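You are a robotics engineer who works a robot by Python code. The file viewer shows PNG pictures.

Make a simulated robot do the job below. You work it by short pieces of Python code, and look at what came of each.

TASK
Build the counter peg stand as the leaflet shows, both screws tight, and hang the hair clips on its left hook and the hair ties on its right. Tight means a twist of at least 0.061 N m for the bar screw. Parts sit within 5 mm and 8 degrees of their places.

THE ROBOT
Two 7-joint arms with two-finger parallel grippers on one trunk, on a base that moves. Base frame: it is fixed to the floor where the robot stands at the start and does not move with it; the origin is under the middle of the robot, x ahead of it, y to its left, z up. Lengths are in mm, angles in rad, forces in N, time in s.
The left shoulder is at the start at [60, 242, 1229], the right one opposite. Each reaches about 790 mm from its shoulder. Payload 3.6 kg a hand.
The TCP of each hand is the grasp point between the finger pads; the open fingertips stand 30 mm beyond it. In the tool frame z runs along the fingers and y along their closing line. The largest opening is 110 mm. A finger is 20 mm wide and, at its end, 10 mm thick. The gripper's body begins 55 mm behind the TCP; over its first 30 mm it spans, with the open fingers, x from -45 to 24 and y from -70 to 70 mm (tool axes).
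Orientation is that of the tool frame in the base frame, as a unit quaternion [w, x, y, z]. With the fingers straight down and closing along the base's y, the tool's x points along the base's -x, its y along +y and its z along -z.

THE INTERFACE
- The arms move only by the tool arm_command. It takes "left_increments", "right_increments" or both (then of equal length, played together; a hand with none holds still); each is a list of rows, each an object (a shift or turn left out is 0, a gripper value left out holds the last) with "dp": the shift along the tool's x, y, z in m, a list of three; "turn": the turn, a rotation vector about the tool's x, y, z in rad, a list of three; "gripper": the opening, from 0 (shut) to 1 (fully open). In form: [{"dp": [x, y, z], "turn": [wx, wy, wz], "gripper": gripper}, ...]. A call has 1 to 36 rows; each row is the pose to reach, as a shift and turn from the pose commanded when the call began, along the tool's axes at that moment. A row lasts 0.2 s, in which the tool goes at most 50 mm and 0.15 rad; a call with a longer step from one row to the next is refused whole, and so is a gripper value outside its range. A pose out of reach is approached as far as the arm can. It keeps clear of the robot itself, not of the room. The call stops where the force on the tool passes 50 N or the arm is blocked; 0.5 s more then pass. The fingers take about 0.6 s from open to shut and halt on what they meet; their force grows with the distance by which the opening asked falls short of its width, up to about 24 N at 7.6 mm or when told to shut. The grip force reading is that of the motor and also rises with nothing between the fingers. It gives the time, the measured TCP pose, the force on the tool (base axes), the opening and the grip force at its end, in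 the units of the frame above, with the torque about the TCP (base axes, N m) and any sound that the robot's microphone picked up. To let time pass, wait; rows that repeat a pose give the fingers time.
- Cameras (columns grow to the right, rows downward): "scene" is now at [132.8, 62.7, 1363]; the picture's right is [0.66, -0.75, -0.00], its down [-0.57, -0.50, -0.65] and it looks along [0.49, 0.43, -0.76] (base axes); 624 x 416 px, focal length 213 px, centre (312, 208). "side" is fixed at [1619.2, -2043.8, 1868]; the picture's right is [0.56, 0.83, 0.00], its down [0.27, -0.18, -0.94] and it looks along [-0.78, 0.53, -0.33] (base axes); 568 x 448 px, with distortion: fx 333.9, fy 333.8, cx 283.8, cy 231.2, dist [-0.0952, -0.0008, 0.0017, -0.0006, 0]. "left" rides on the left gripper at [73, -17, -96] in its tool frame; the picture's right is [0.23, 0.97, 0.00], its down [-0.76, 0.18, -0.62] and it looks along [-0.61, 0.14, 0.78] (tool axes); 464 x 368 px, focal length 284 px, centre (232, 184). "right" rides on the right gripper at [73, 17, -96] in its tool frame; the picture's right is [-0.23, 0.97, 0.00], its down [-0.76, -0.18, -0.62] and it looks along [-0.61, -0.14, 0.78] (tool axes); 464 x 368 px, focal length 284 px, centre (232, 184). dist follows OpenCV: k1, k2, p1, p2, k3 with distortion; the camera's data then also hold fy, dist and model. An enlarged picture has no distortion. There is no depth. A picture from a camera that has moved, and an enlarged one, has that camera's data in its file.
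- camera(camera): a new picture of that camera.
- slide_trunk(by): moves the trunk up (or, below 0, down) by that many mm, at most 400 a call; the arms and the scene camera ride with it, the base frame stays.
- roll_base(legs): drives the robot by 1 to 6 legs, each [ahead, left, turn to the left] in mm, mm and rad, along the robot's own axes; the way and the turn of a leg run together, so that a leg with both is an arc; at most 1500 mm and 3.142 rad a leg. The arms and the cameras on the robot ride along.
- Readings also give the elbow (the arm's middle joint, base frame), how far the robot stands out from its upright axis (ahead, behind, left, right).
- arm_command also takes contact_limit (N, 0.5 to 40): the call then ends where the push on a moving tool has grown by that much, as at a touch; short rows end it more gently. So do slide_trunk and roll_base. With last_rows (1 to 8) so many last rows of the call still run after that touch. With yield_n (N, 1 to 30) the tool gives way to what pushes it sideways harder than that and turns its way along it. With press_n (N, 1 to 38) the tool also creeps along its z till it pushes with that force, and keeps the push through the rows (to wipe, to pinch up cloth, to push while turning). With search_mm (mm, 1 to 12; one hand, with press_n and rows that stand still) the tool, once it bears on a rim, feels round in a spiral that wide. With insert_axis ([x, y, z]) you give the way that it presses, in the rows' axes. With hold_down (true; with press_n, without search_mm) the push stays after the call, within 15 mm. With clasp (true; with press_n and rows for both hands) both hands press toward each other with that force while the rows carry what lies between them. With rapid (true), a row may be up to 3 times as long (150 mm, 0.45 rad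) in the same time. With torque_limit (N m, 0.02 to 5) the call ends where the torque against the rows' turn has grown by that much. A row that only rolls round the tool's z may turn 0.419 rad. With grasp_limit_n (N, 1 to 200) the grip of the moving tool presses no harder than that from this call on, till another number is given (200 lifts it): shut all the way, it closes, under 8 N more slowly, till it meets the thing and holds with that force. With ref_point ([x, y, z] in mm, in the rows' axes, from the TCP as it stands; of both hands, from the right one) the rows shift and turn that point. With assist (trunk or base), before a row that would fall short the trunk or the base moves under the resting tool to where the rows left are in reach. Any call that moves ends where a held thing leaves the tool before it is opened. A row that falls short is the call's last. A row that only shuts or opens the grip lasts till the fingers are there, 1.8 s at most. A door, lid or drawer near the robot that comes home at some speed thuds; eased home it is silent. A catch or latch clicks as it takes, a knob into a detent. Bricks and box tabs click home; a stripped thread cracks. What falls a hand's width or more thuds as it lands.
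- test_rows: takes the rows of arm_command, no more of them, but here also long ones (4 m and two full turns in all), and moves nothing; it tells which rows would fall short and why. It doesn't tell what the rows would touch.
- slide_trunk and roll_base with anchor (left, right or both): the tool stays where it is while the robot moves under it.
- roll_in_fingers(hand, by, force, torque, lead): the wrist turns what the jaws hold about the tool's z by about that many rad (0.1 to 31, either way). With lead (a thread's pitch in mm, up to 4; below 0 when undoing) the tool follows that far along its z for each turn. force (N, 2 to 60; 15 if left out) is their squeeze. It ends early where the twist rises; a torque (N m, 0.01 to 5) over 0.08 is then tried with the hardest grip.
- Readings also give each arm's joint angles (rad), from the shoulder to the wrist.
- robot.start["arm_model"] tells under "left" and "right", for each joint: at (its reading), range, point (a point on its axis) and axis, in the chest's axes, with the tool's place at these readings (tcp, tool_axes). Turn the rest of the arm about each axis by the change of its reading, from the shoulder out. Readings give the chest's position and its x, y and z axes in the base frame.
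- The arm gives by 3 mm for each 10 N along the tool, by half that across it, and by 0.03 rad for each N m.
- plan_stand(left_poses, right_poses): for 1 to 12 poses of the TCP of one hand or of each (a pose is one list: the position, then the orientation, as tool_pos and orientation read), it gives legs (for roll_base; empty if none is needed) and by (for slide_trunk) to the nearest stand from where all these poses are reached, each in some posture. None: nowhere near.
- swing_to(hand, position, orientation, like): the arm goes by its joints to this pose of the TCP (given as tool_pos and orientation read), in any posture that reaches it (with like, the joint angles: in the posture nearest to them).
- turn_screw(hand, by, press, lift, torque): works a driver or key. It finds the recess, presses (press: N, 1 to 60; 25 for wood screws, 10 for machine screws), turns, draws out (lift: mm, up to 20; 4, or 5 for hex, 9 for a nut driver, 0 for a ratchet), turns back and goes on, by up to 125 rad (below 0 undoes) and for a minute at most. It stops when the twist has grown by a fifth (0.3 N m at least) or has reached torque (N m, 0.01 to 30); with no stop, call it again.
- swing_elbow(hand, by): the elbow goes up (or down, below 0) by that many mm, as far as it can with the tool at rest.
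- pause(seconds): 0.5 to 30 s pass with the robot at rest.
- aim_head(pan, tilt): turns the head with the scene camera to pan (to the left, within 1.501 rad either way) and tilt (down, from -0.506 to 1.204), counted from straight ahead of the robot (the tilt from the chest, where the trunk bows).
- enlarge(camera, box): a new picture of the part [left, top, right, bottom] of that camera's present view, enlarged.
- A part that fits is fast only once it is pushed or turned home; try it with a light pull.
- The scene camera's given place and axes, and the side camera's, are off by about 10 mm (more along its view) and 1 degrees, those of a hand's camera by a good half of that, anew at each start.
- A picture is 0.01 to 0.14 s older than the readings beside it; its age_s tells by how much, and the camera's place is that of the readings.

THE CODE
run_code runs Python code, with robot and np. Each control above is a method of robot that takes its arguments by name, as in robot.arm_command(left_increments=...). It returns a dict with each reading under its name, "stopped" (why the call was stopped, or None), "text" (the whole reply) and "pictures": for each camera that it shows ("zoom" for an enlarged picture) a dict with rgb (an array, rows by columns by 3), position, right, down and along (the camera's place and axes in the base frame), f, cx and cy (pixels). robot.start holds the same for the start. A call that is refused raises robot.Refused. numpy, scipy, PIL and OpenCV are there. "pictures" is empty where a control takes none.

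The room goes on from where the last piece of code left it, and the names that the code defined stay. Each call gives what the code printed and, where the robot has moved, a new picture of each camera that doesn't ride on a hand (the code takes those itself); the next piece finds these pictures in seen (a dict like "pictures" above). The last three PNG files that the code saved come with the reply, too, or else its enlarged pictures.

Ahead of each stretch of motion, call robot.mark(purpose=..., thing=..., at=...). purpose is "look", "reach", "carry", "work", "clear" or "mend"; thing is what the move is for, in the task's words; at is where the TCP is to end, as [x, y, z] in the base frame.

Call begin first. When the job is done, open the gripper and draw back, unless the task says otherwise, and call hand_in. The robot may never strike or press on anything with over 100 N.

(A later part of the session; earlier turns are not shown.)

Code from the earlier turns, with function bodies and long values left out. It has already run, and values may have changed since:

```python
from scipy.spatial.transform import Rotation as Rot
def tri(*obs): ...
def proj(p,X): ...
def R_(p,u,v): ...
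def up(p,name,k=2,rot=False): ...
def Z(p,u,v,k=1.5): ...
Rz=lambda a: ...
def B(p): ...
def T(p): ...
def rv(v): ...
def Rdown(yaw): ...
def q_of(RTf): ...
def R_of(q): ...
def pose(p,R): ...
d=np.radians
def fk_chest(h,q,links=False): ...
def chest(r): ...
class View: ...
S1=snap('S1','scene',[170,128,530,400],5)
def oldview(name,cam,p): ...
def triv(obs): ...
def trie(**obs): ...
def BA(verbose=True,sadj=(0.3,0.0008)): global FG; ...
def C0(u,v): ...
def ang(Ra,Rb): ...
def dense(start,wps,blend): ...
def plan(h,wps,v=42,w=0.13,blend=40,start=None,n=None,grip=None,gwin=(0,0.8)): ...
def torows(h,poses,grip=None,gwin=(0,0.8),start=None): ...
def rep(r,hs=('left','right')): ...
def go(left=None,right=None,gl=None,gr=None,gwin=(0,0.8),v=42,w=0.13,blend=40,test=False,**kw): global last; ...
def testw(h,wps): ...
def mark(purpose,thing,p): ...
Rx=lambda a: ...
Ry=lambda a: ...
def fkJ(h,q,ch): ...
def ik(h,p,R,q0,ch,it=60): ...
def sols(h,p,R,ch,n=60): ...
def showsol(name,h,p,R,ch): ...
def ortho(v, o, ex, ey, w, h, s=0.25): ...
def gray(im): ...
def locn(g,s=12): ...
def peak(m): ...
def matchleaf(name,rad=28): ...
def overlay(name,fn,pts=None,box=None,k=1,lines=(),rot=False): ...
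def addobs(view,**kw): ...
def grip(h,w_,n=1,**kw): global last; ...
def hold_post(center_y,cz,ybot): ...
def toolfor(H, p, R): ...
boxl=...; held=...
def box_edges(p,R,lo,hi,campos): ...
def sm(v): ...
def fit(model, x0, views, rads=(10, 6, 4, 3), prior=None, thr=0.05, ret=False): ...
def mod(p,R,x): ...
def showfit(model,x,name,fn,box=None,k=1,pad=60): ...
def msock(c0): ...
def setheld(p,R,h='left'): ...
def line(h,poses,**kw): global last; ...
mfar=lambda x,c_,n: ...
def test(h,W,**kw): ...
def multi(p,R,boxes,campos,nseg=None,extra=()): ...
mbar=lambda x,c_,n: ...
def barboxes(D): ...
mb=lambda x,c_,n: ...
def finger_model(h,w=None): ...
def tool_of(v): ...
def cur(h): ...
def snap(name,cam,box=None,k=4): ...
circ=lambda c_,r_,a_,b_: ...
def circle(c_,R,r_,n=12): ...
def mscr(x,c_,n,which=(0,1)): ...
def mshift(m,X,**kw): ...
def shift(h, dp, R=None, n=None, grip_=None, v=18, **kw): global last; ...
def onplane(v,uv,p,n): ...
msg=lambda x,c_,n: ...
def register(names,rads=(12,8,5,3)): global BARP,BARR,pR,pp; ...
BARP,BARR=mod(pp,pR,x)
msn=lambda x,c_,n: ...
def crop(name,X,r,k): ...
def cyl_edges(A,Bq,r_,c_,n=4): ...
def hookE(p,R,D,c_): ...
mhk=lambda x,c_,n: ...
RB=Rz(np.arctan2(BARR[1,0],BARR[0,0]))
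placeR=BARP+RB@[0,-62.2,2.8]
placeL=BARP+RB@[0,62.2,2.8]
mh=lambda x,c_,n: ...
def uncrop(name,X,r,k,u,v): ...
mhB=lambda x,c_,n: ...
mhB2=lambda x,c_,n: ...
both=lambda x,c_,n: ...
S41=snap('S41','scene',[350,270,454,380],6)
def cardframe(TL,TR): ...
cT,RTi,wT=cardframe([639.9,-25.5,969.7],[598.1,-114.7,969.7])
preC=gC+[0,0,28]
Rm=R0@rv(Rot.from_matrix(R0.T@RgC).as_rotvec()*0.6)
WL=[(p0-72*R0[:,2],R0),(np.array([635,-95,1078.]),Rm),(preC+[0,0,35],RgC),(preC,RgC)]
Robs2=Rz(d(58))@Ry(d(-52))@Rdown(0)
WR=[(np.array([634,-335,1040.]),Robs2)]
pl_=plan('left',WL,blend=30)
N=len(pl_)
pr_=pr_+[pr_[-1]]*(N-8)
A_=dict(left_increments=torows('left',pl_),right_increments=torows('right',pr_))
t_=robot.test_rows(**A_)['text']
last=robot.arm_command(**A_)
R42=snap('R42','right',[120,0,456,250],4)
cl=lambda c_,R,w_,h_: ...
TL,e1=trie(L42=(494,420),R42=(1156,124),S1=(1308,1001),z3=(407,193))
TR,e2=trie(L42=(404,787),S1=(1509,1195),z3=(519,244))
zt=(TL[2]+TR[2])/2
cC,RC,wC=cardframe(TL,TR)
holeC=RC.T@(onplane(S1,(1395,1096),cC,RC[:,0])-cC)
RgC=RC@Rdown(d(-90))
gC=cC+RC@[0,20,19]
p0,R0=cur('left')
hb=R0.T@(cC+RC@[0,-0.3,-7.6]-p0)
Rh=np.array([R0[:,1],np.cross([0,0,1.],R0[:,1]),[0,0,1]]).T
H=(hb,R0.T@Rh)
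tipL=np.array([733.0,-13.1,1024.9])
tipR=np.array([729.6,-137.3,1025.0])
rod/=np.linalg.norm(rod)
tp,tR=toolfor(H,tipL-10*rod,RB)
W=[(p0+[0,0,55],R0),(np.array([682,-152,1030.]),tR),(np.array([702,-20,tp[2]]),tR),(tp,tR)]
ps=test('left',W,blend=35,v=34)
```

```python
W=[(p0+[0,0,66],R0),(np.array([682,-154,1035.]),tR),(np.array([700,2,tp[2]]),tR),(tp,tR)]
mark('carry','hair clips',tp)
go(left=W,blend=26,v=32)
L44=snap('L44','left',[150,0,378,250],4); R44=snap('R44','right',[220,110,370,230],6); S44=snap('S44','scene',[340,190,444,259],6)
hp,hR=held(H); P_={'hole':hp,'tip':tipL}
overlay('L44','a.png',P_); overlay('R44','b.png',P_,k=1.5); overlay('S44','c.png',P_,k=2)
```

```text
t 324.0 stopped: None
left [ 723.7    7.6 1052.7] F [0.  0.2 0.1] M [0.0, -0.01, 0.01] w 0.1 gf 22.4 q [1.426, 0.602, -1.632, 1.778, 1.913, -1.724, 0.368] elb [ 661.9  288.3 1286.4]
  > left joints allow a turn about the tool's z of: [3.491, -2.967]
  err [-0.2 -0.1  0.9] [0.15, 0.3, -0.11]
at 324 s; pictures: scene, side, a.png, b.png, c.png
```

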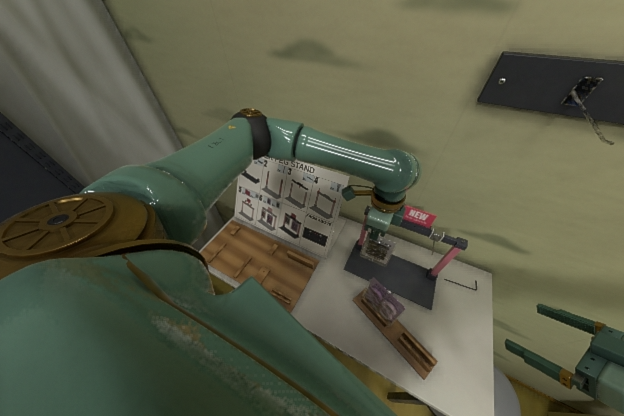

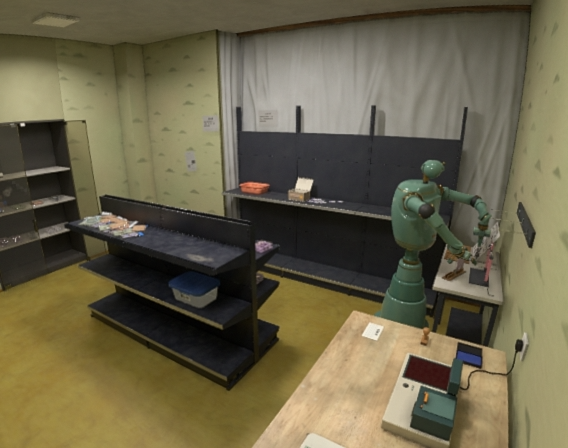

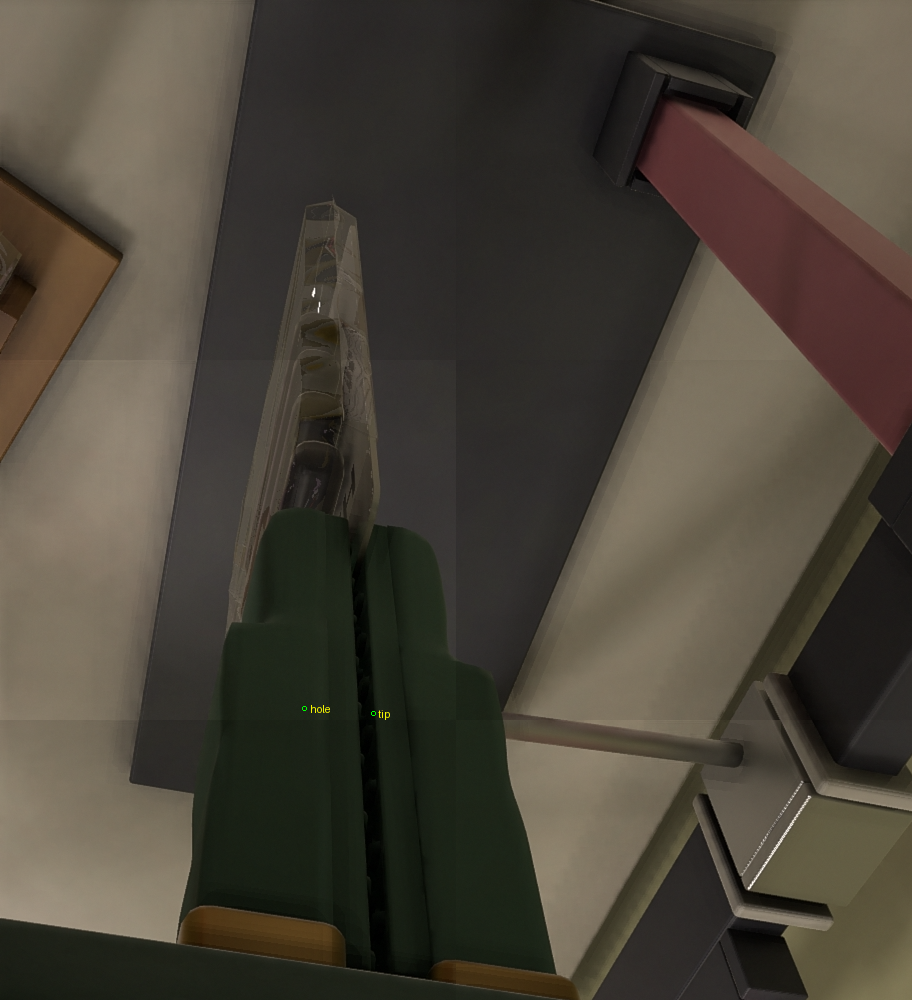

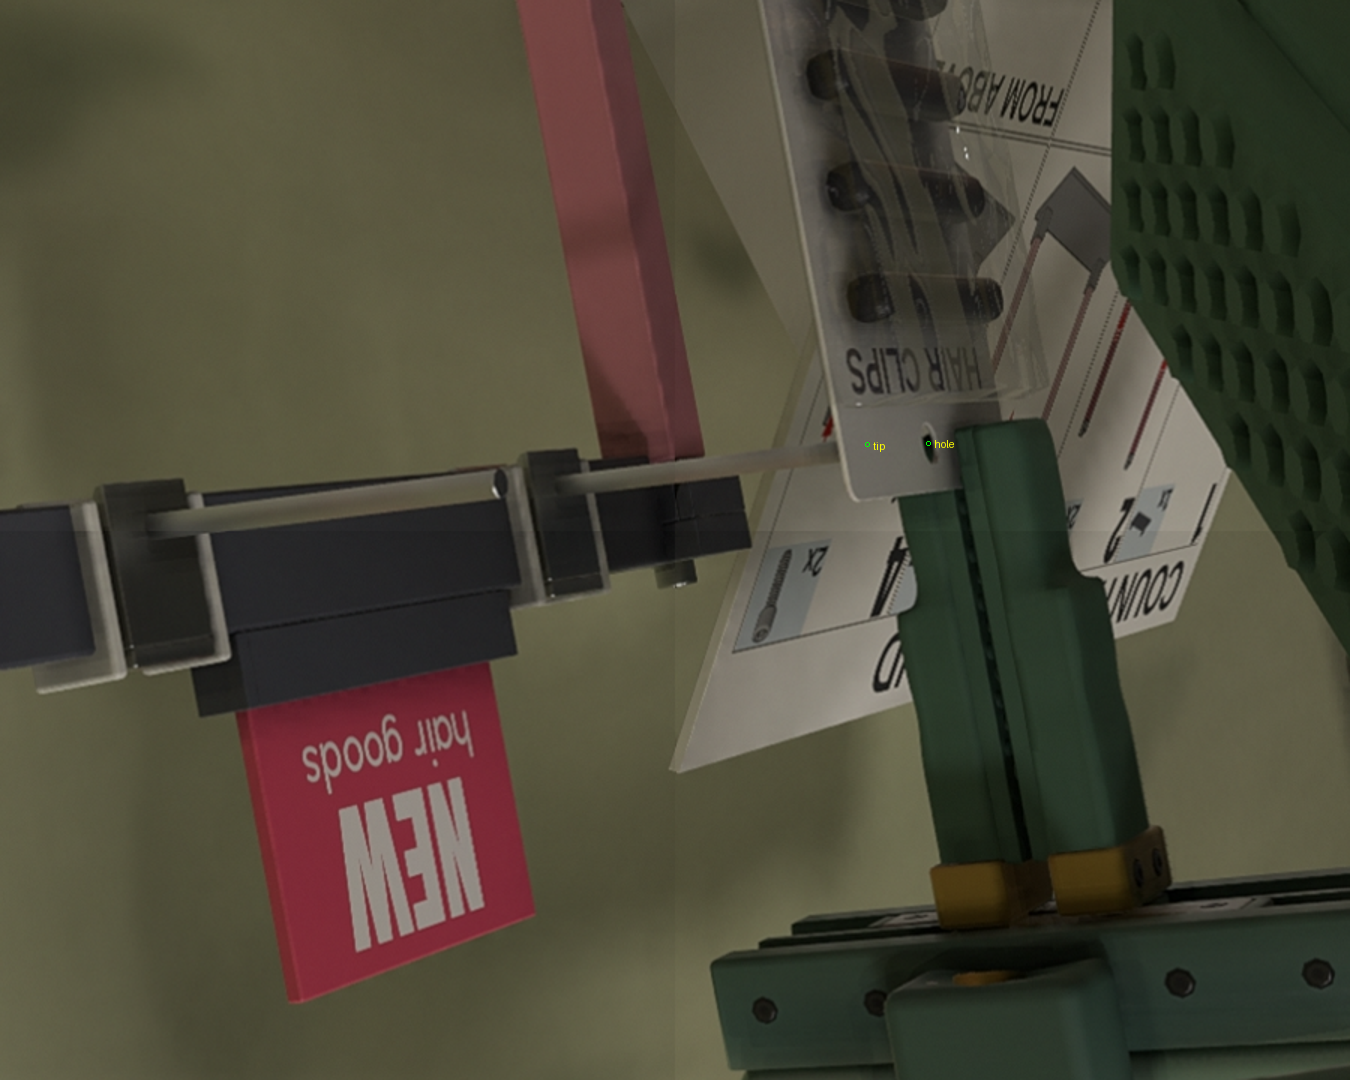

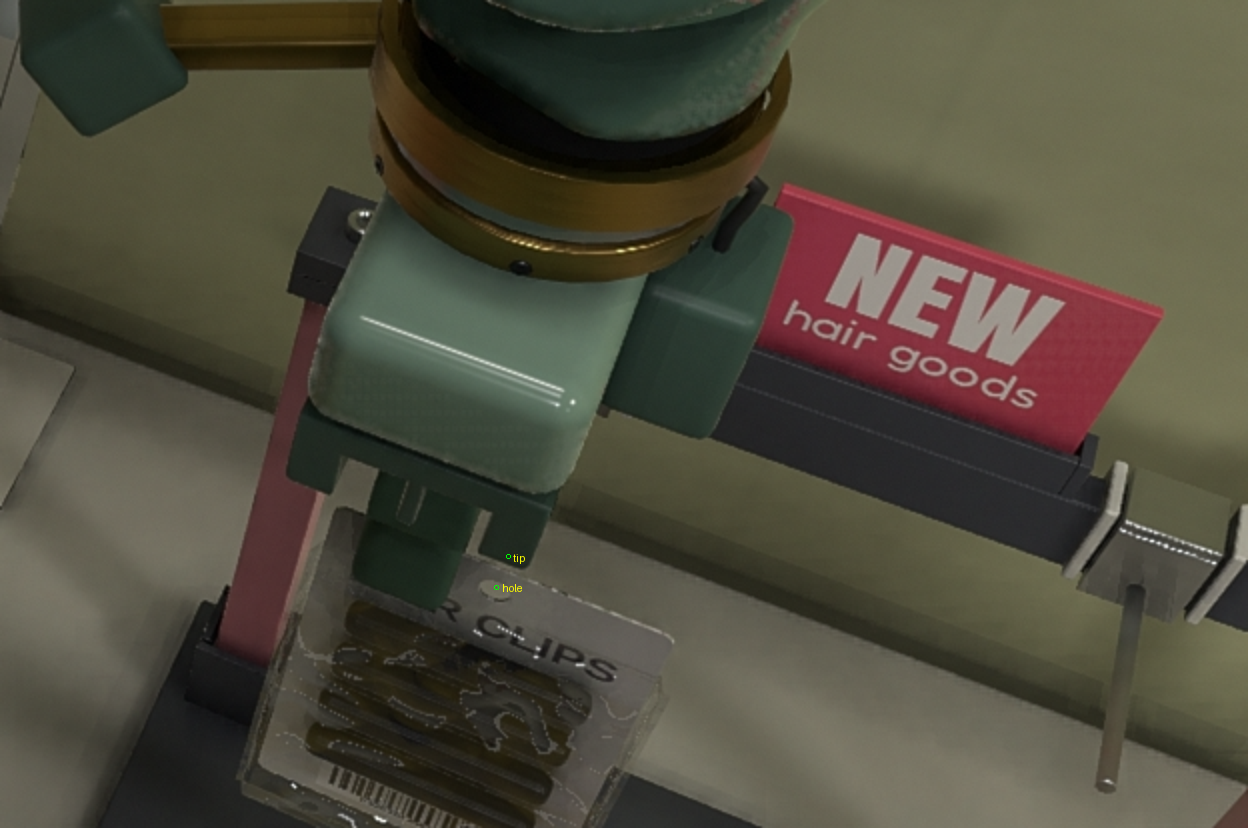

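```python
register(['R44','S44'])
hm,e=trie(R44=(930/1.5,443/1.5),S44=(495/2,590/2)); print(hm,e,'pred',hp,'off the rod line',RB.T@(hm-(tipL+rod*((hm-tipL)@rod))),(hm-tipL)@rod)
print('right tip now',trie(R44=(499/1.5,483/1.5),S44=(1106/2,786/2)))
hm=(2*hm+hp)/3
p0,R0=cur('left'); H=setheld(hm,hR)
poses=[toolfor(H,tipL+s_*rod-[0,0,dz],RB) for s_,dz in((-7,0),(-3,0),(1,0),(5,0),(10,0),(15,0),(20,0),(25,0),(30,0.3),(34,0.8),(36,1.3))]
mark('carry','hair clips',poses[-1][0])
line('left',poses,contact_limit=2.0)
R45=snap('R45','right',[220,110,370,230],6); S45=snap('S45','scene',[340,190,444,259],6); L45=snap('L45','left',[150,90,378,250],4)
overlay('R45','a.png',k=1.5); overlay('S45','b.png',k=2); overlay('L45','c.png')
```

```text
fit [0.93, -0.11, 0.46] n [343] med 0.47 inl 0.92
fit [-20.01, 5.95, 22.66] n [268] med 0.81 inl 0.74
[ 721.7  -17.2 1027.8] [2.2, 2.2] pred [ 722.7  -12.8 1026.7] off the rod line [ 0.2 -4.5  1.8] -11.427207136967047
right tip now (array([ 731.2, -136.4, 1025.4]), [1.1, 1.1])
t 325.6 stopped: stopped in row 5 (left hand): the force on the tool changed by as much as was asked; the commanded pose now lies on the row's line, as far along as the tool got
left [ 735.9    9.6 1050.3] F [-1.2  0.3  0.1] M [0.01, 0.05, -0.05] w 0.1 gf 23.1 q [1.415, 0.602, -1.623, 1.735, 1.901, -1.714, 0.326] elb [ 657.7  286.3 1282.8]
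  > left joints allow a turn about the tool's z of: [3.491, -2.793]
  > stopped in row 5 (left hand): the force on the tool changed by as much as was asked; the commanded pose now lies on the row's line, as far along as the tool got
at 326 s; pictures: scene, side, a.png, b.png, c.png
```

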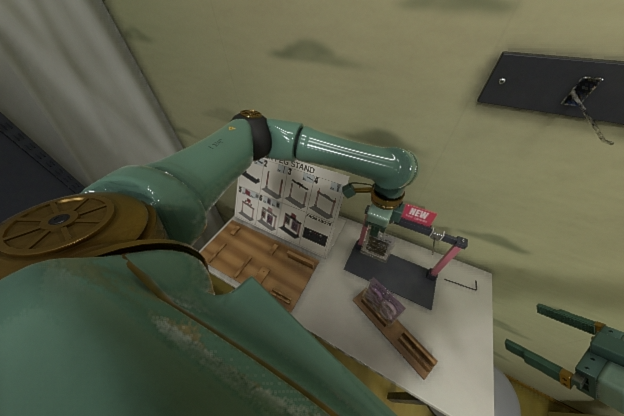

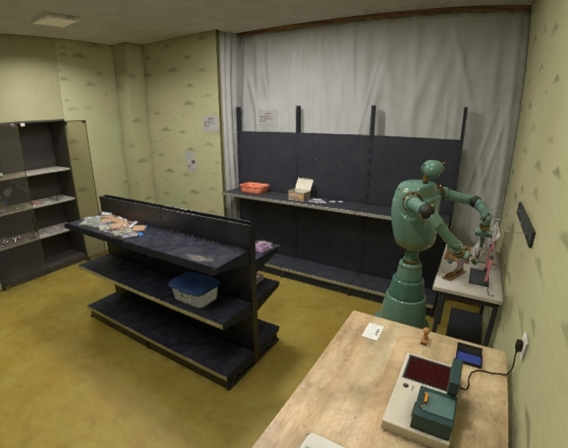

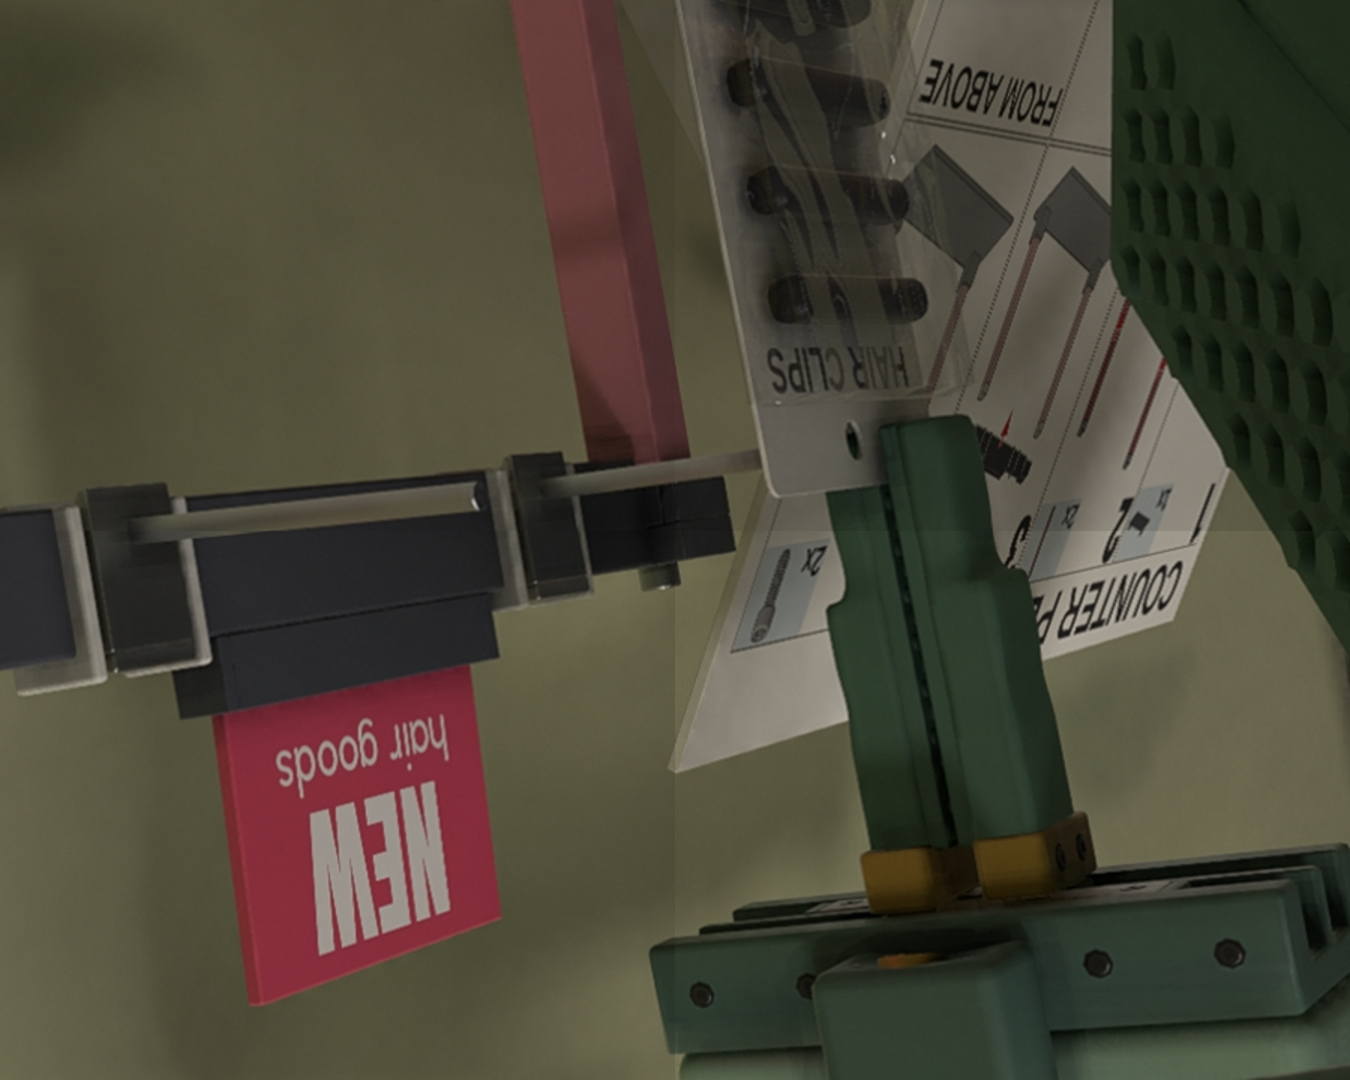

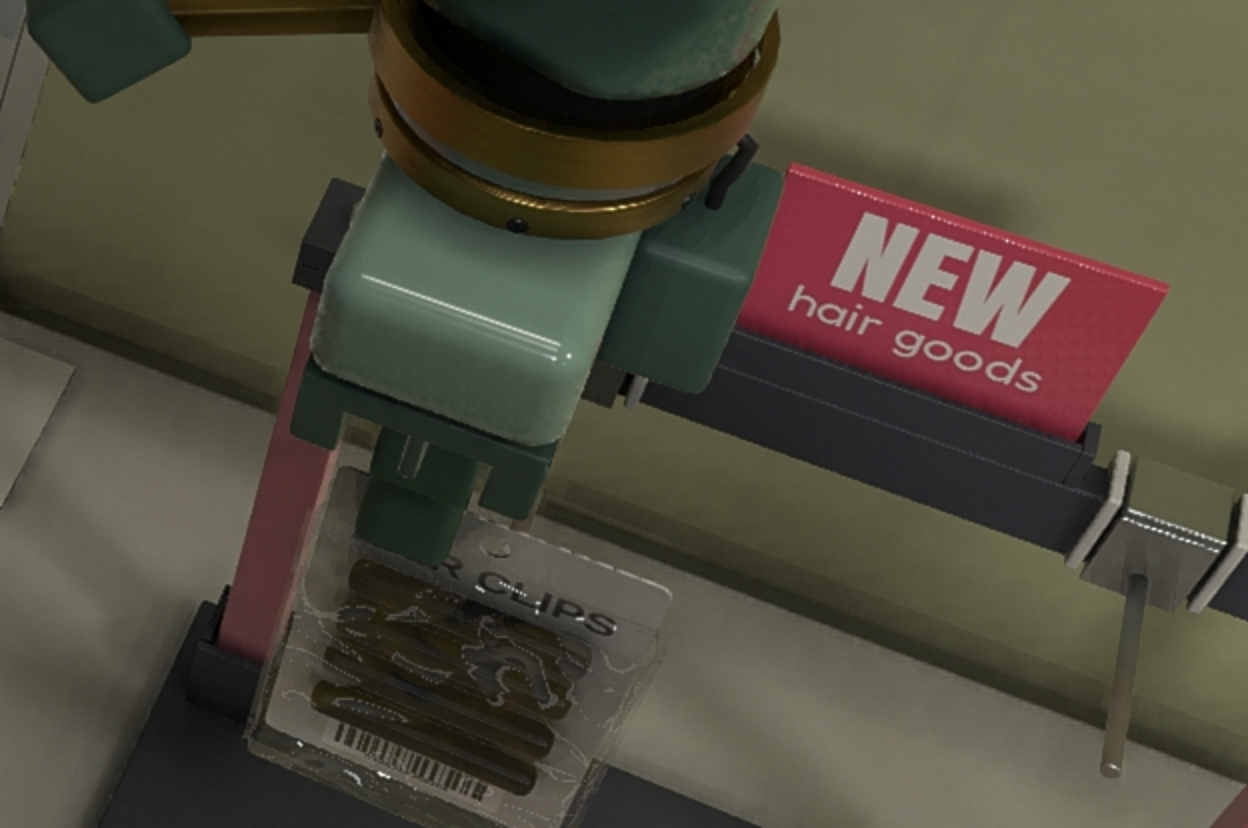

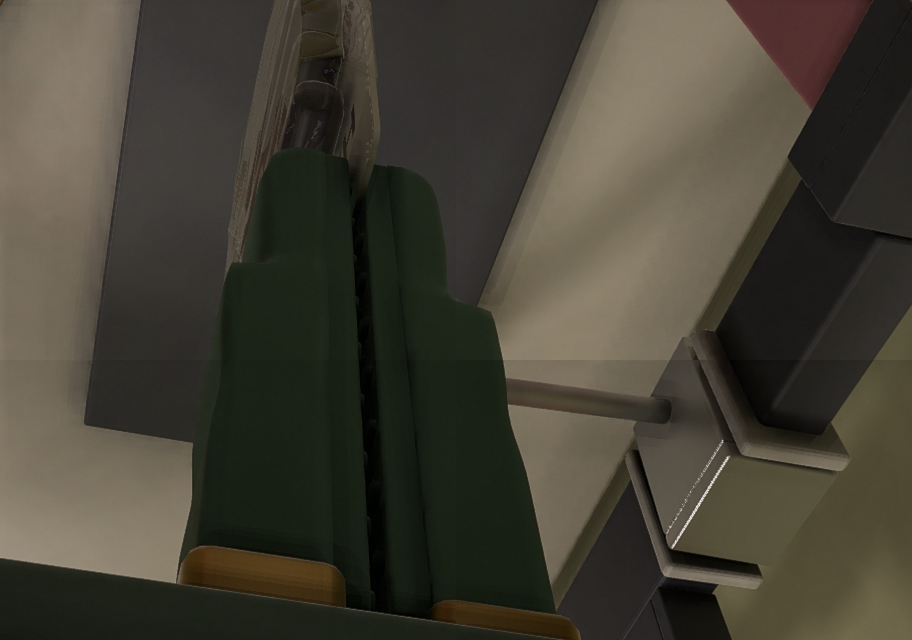

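```python
p0,R0=cur('left')
poses=[(p0+RB@np.array(v_),R0) for v_ in([-2.5,0,0.2],[-6,-1,0.8],[-8,-3,1.2],[-8.5,-3.5,1.3])]
mark('mend','hair clips',poses[-1][0])
line('left',poses)
R46=snap('R46','right',[220,110,370,230],6); S46=snap('S46','scene',[340,190,444,259],6); L46=snap('L46','left',[150,90,378,250],4)
pp,pR=BARP,BARR
x=fit(mb,np.zeros(6),['R46','L46'],rads=(20,12,8,5,3),prior=[3,1,0.5,0.1,0.5,0.3],thr=0.03)
overlay('R46','a.png',k=3,box=[330,230,700,430]); overlay('S46','b.png',k=2); showfit(mb,x,'R46','c.png',box=[0,200,600,550],k=2)
```

```text
t 326.7 stopped: None
left [ 727.7    6.6 1051.4] F [-0.3 -0.5 -0.3] M [0.02, -0.0, 0.04] w 0.1 gf 22.8 q [1.421, 0.599, -1.63, 1.763, 1.899, -1.716, 0.361] elb [ 659.9  286.4 1284.9]
  > left joints allow a turn about the tool's z of: [3.491, -2.967]
fit [0.45, 0.68, 0.33, 0.02, 0.02, 0.79] n [312, 281] med 0.59 inl 0.78
at 327 s; pictures: scene, side, a.png, b.png, c.png
```

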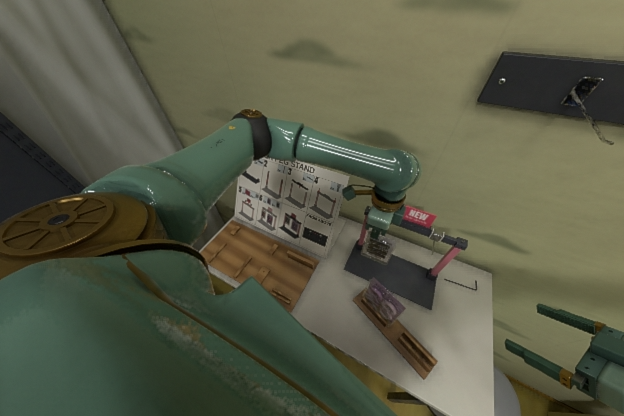

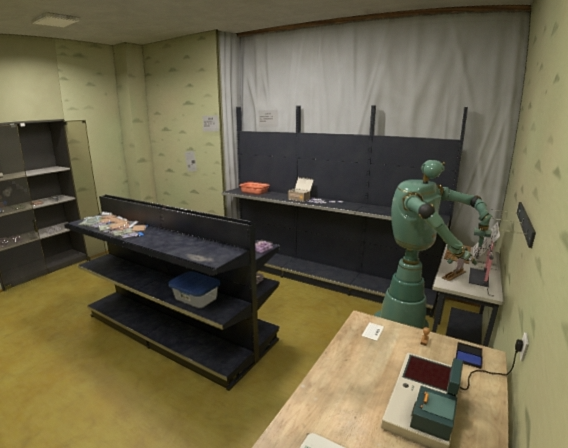

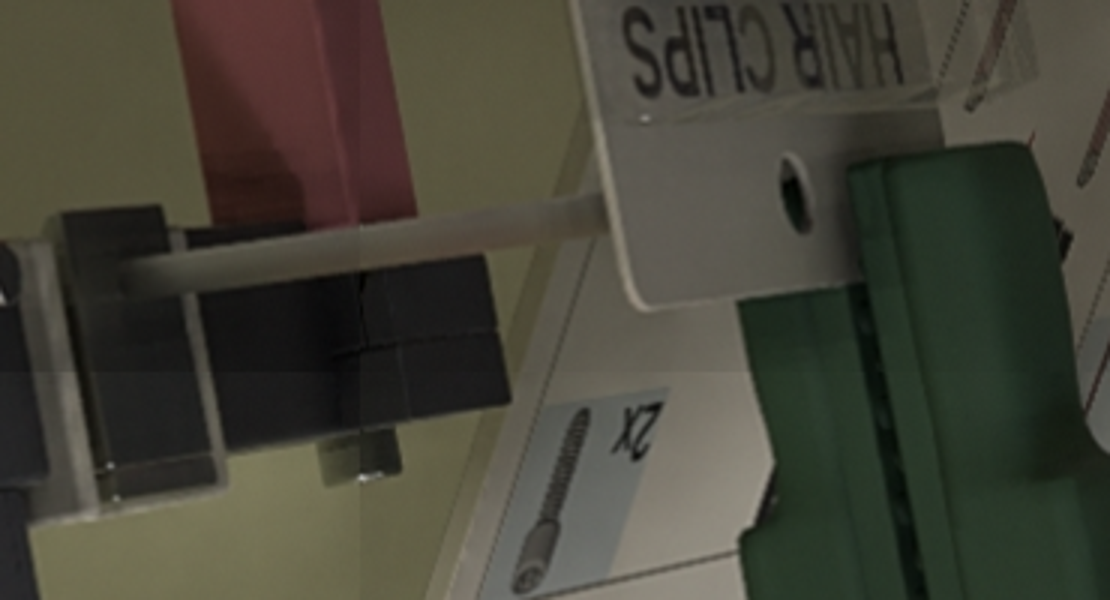

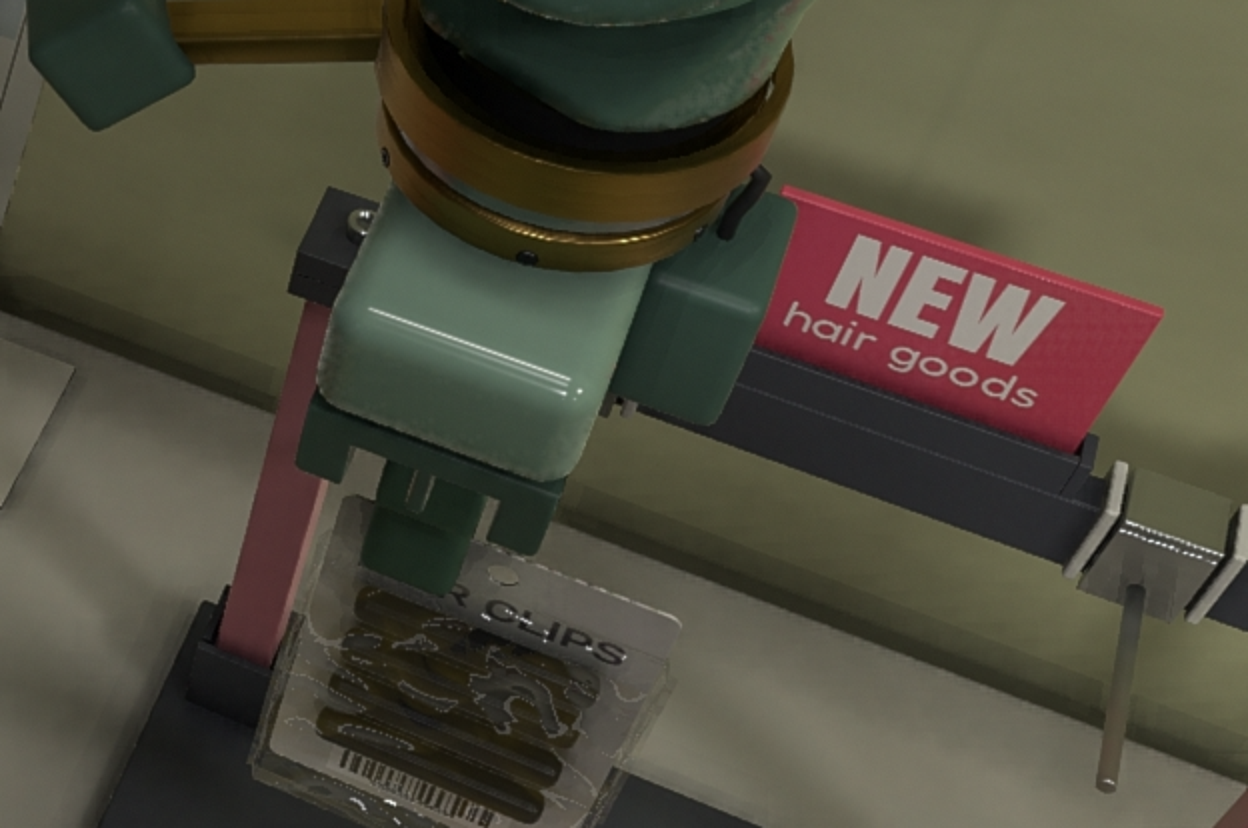

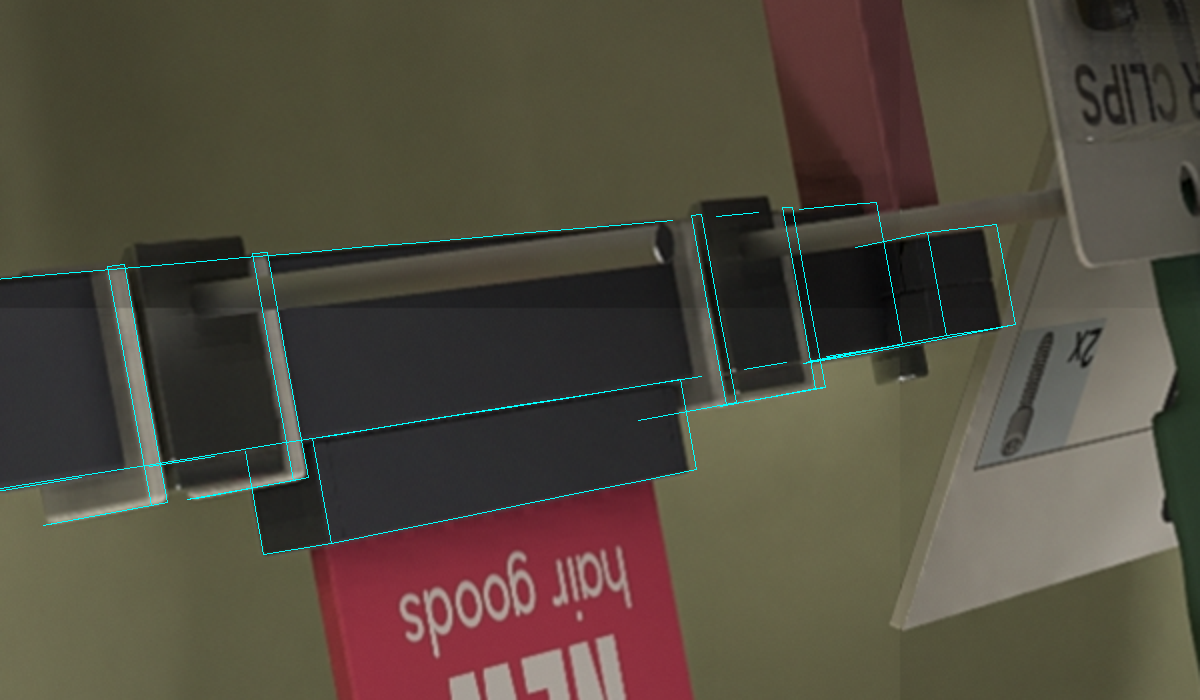

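```python
print(cur('left'), rod, tipL, tipR, placeL, placeR)
```

```text
(array([ 728.3,    6.5, 1051. ]), array([[ 0.,  1.,  0.],
       [ 1., -0., -0.],
       [-0.,  0., -1.]])) [ 1.  -0.  -0.1] [ 733.   -13.1 1024.9] [ 729.6 -137.3 1025. ] [ 799.4  -15.2 1039.3] [ 795.6 -139.5 1039.3]
at 327 s; pictures: none, as the robot has not moved
```

```python
np.set_printoptions(precision=3,suppress=True)
p,R=cur('left'); print(p,R,rod)
hole=p+R@np.array([-20,0,26.]); print('hole pred',hole)
vR=snap('R47','right',[220,110,370,230],6)
vS=snap('S47','scene',[340,190,444,259],6)
overlay('R47','a.png',{'tip':tipL,'h':hole},lines=[(tipL-rod*20,tipL+rod*50)])
overlay('S47','b.png',{'tip':tipL,'h':hole},lines=[(tipL-rod*20,tipL+rod*50)])
```

```text
[ 728.286    6.509 1051.007] [[ 0.027  1.     0.005]
 [ 1.    -0.027 -0.009]
 [-0.008  0.005 -1.   ]] [ 0.995 -0.031 -0.094]
hole pred [ 727.884  -13.706 1025.177]
at 327 s; pictures: a.png, b.png
```

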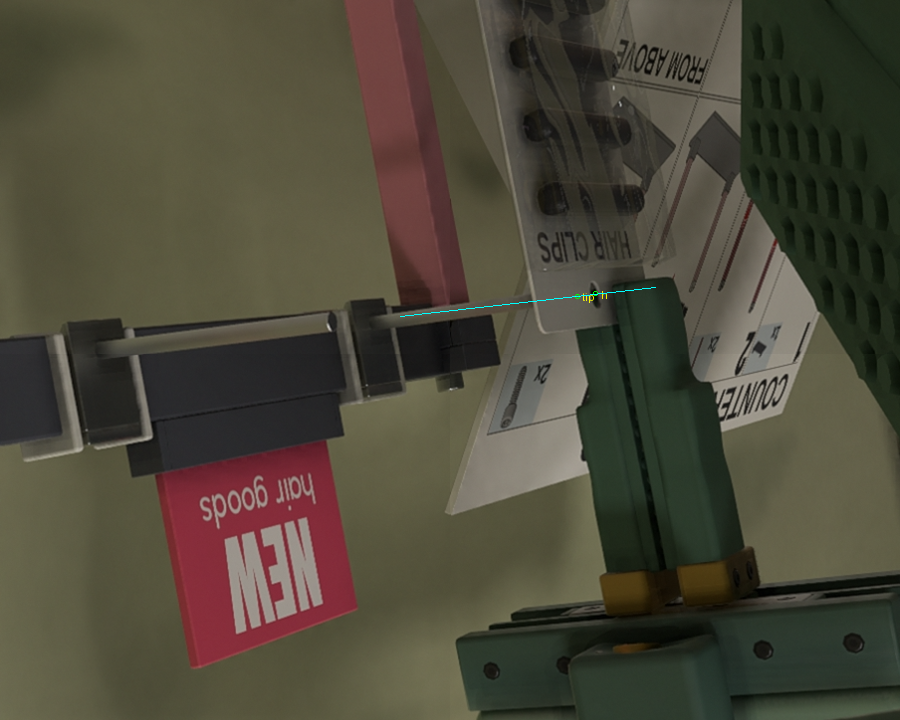

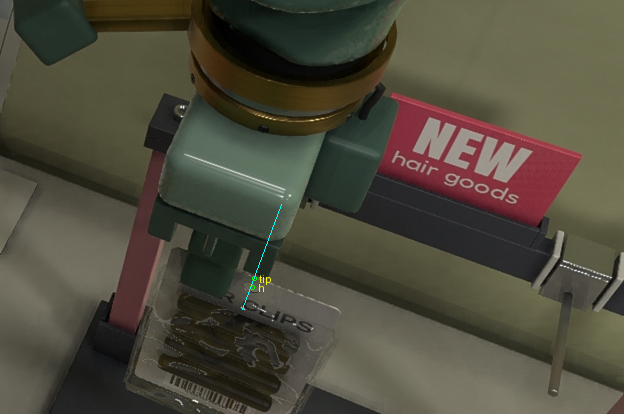

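```python
p0,R0=cur('left')
base=p0+np.array([0,0.7,0.2])
ds=[2,4.5,7,10,13]
poses=[(base+rod*s,R0) for s in ds]
mark('carry','hair clips',base+rod*41+np.array([0,0,-1.3]))
line('left',poses,contact_limit=2)
print(last['stopped'])
vR=snap('R48','right',[220,110,370,230],6)
vS=snap('S48','scene',[340,190,444,259],6)
p,R=cur('left'); hole=p+R@np.array([-20,0,26.]); print(p,hole)
overlay('R48','a.png',{})
overlay('S48','b.png',{})
```

```text
t 328.1 stopped: None
left [ 740.908    6.332 1051.4  ] F [ 0.088 -0.716  0.9  ] M [-0.04, -0.0, 0.0] w 0.1 gf 22.9 q [1.417, 0.59, -1.62, 1.71, 1.906, -1.716, 0.318] elb [ 660.828  282.685 1286.2  ]
  > left joints allow a turn about the tool's z of: [3.491, -2.793]
None
[ 740.852    6.873 1051.173] [ 740.437  -13.394 1025.383]
at 328 s; pictures: scene, side, a.png, b.png
```

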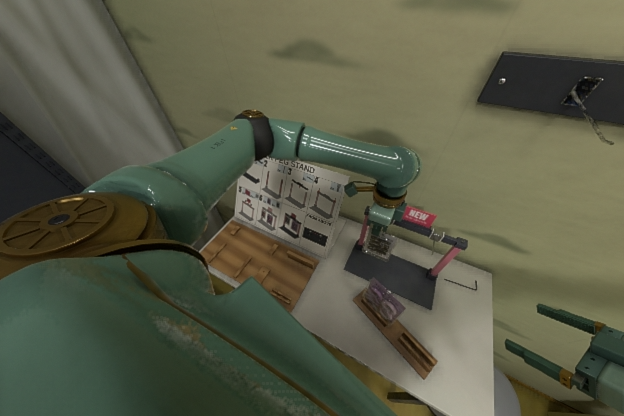

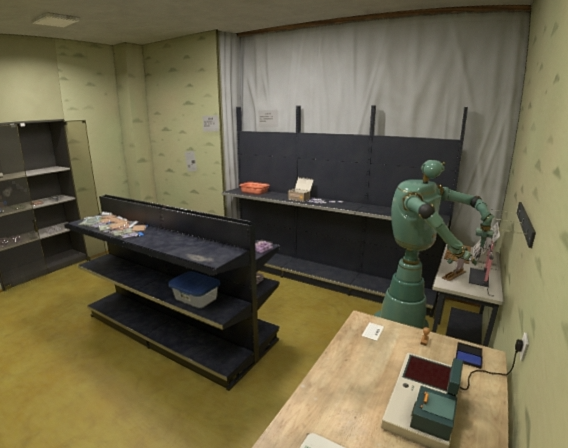

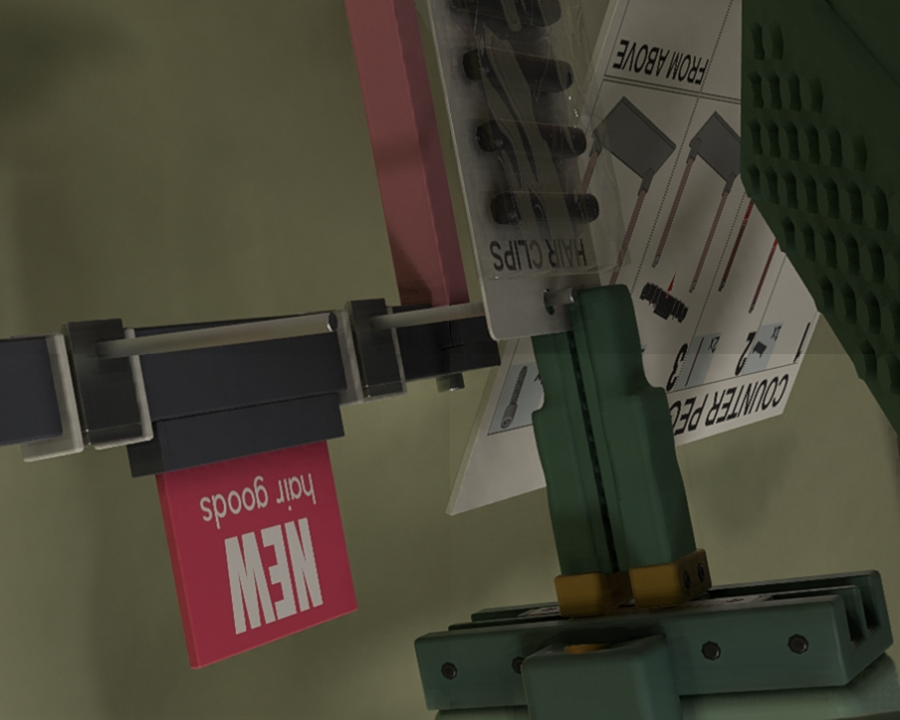

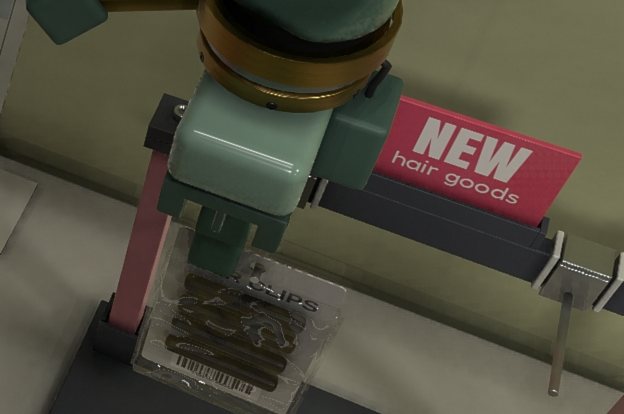

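```python
p0,R0=cur('left')
ds=[3,7.5,12,16.5,21,24.5,26.5]
poses=[(p0+rod*s+np.array([0,0.2,-1.0*max(0,(s-12)/14.5)]),R0) for s in ds]
mark('carry','hair clips',poses[-1][0])
line('left',poses,contact_limit=2)
vR=snap('R49','right',[220,110,370,230],6)
vS=snap('S49','scene',[340,190,444,259],6)
p,R=cur('left'); hole=p+R@np.array([-20,0,26.]); print(p,hole)
overlay('R49','a.png',{})
overlay('S49','b.png',{})
```

```text
t 330.0 stopped: None
left [ 767.115    6.386 1047.1  ] F [0.135 0.268 0.   ] M [0.01, -0.0, 0.0] w 0.1 gf 23.1 q [1.405, 0.56, -1.599, 1.59, 1.909, -1.712, 0.223] elb [ 663.14   272.798 1282.2  ]
  > left joints allow a turn about the tool's z of: [3.316, -3.142]
[ 766.969    5.866 1046.633] [ 766.518  -14.341 1020.797]
at 330 s; pictures: scene, side, a.png, b.png
```

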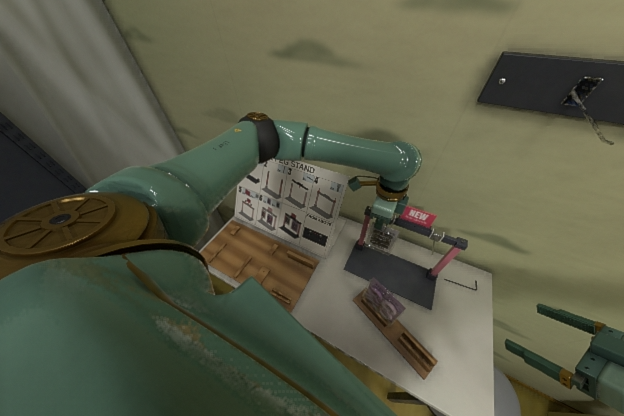

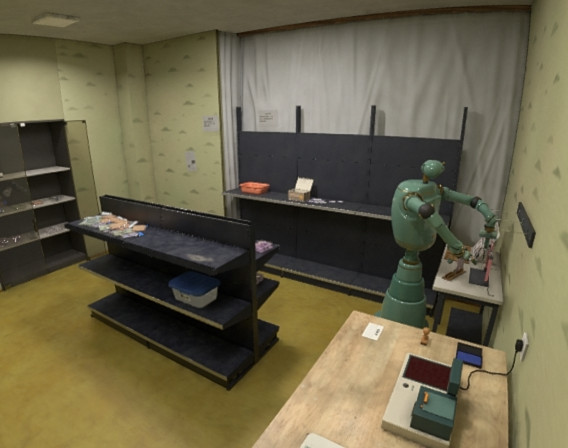

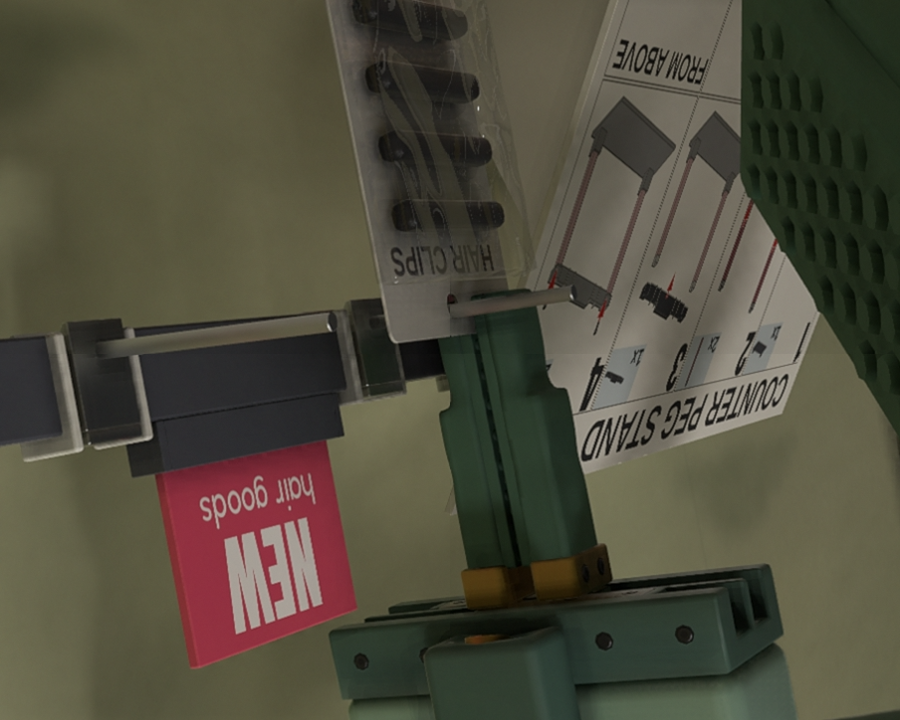

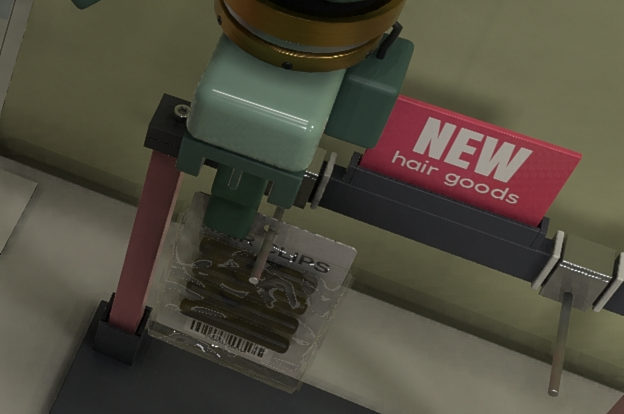

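```python
p0,R0=cur('left')
mark('clear','hair clips',p0+np.array([0,0,28]))
grip('left',8)
gT=cT+RTi@np.array([0,-20,19.]); RgT=RTi@Rdown(d(-90))
print(gT)
hov=gT+np.array([0,0,26])
W=[(p0+np.array([0,0,34]),R0),(np.array([690,-42,1078.]),R0@rv(Rot.from_matrix(R0.T@RgT).as_rotvec()*0.55)),(hov+np.array([0,0,25]),RgT),(hov,RgT)]
ps=test('left',W,blend=14)
snap('R50','right',[220,110,370,230],6); overlay('R50','a.png',{})
```

```text
t 330.8 stopped: None
left [ 766.667    6.163 1047.5  ] F [ 0.223 -0.224 -0.2  ] M [-0.01, -0.02, -0.02] w 8.3 gf 0.0 q [1.407, 0.56, -1.6, 1.592, 1.911, -1.714, 0.227] elb [ 659.433  276.113 1282.1  ]
  > left joints allow a turn about the tool's z of: [3.316, -3.142]
[610.513 -88.21  988.7  ]
8 every row is in reach
at 331 s; pictures: scene, side, a.png
```

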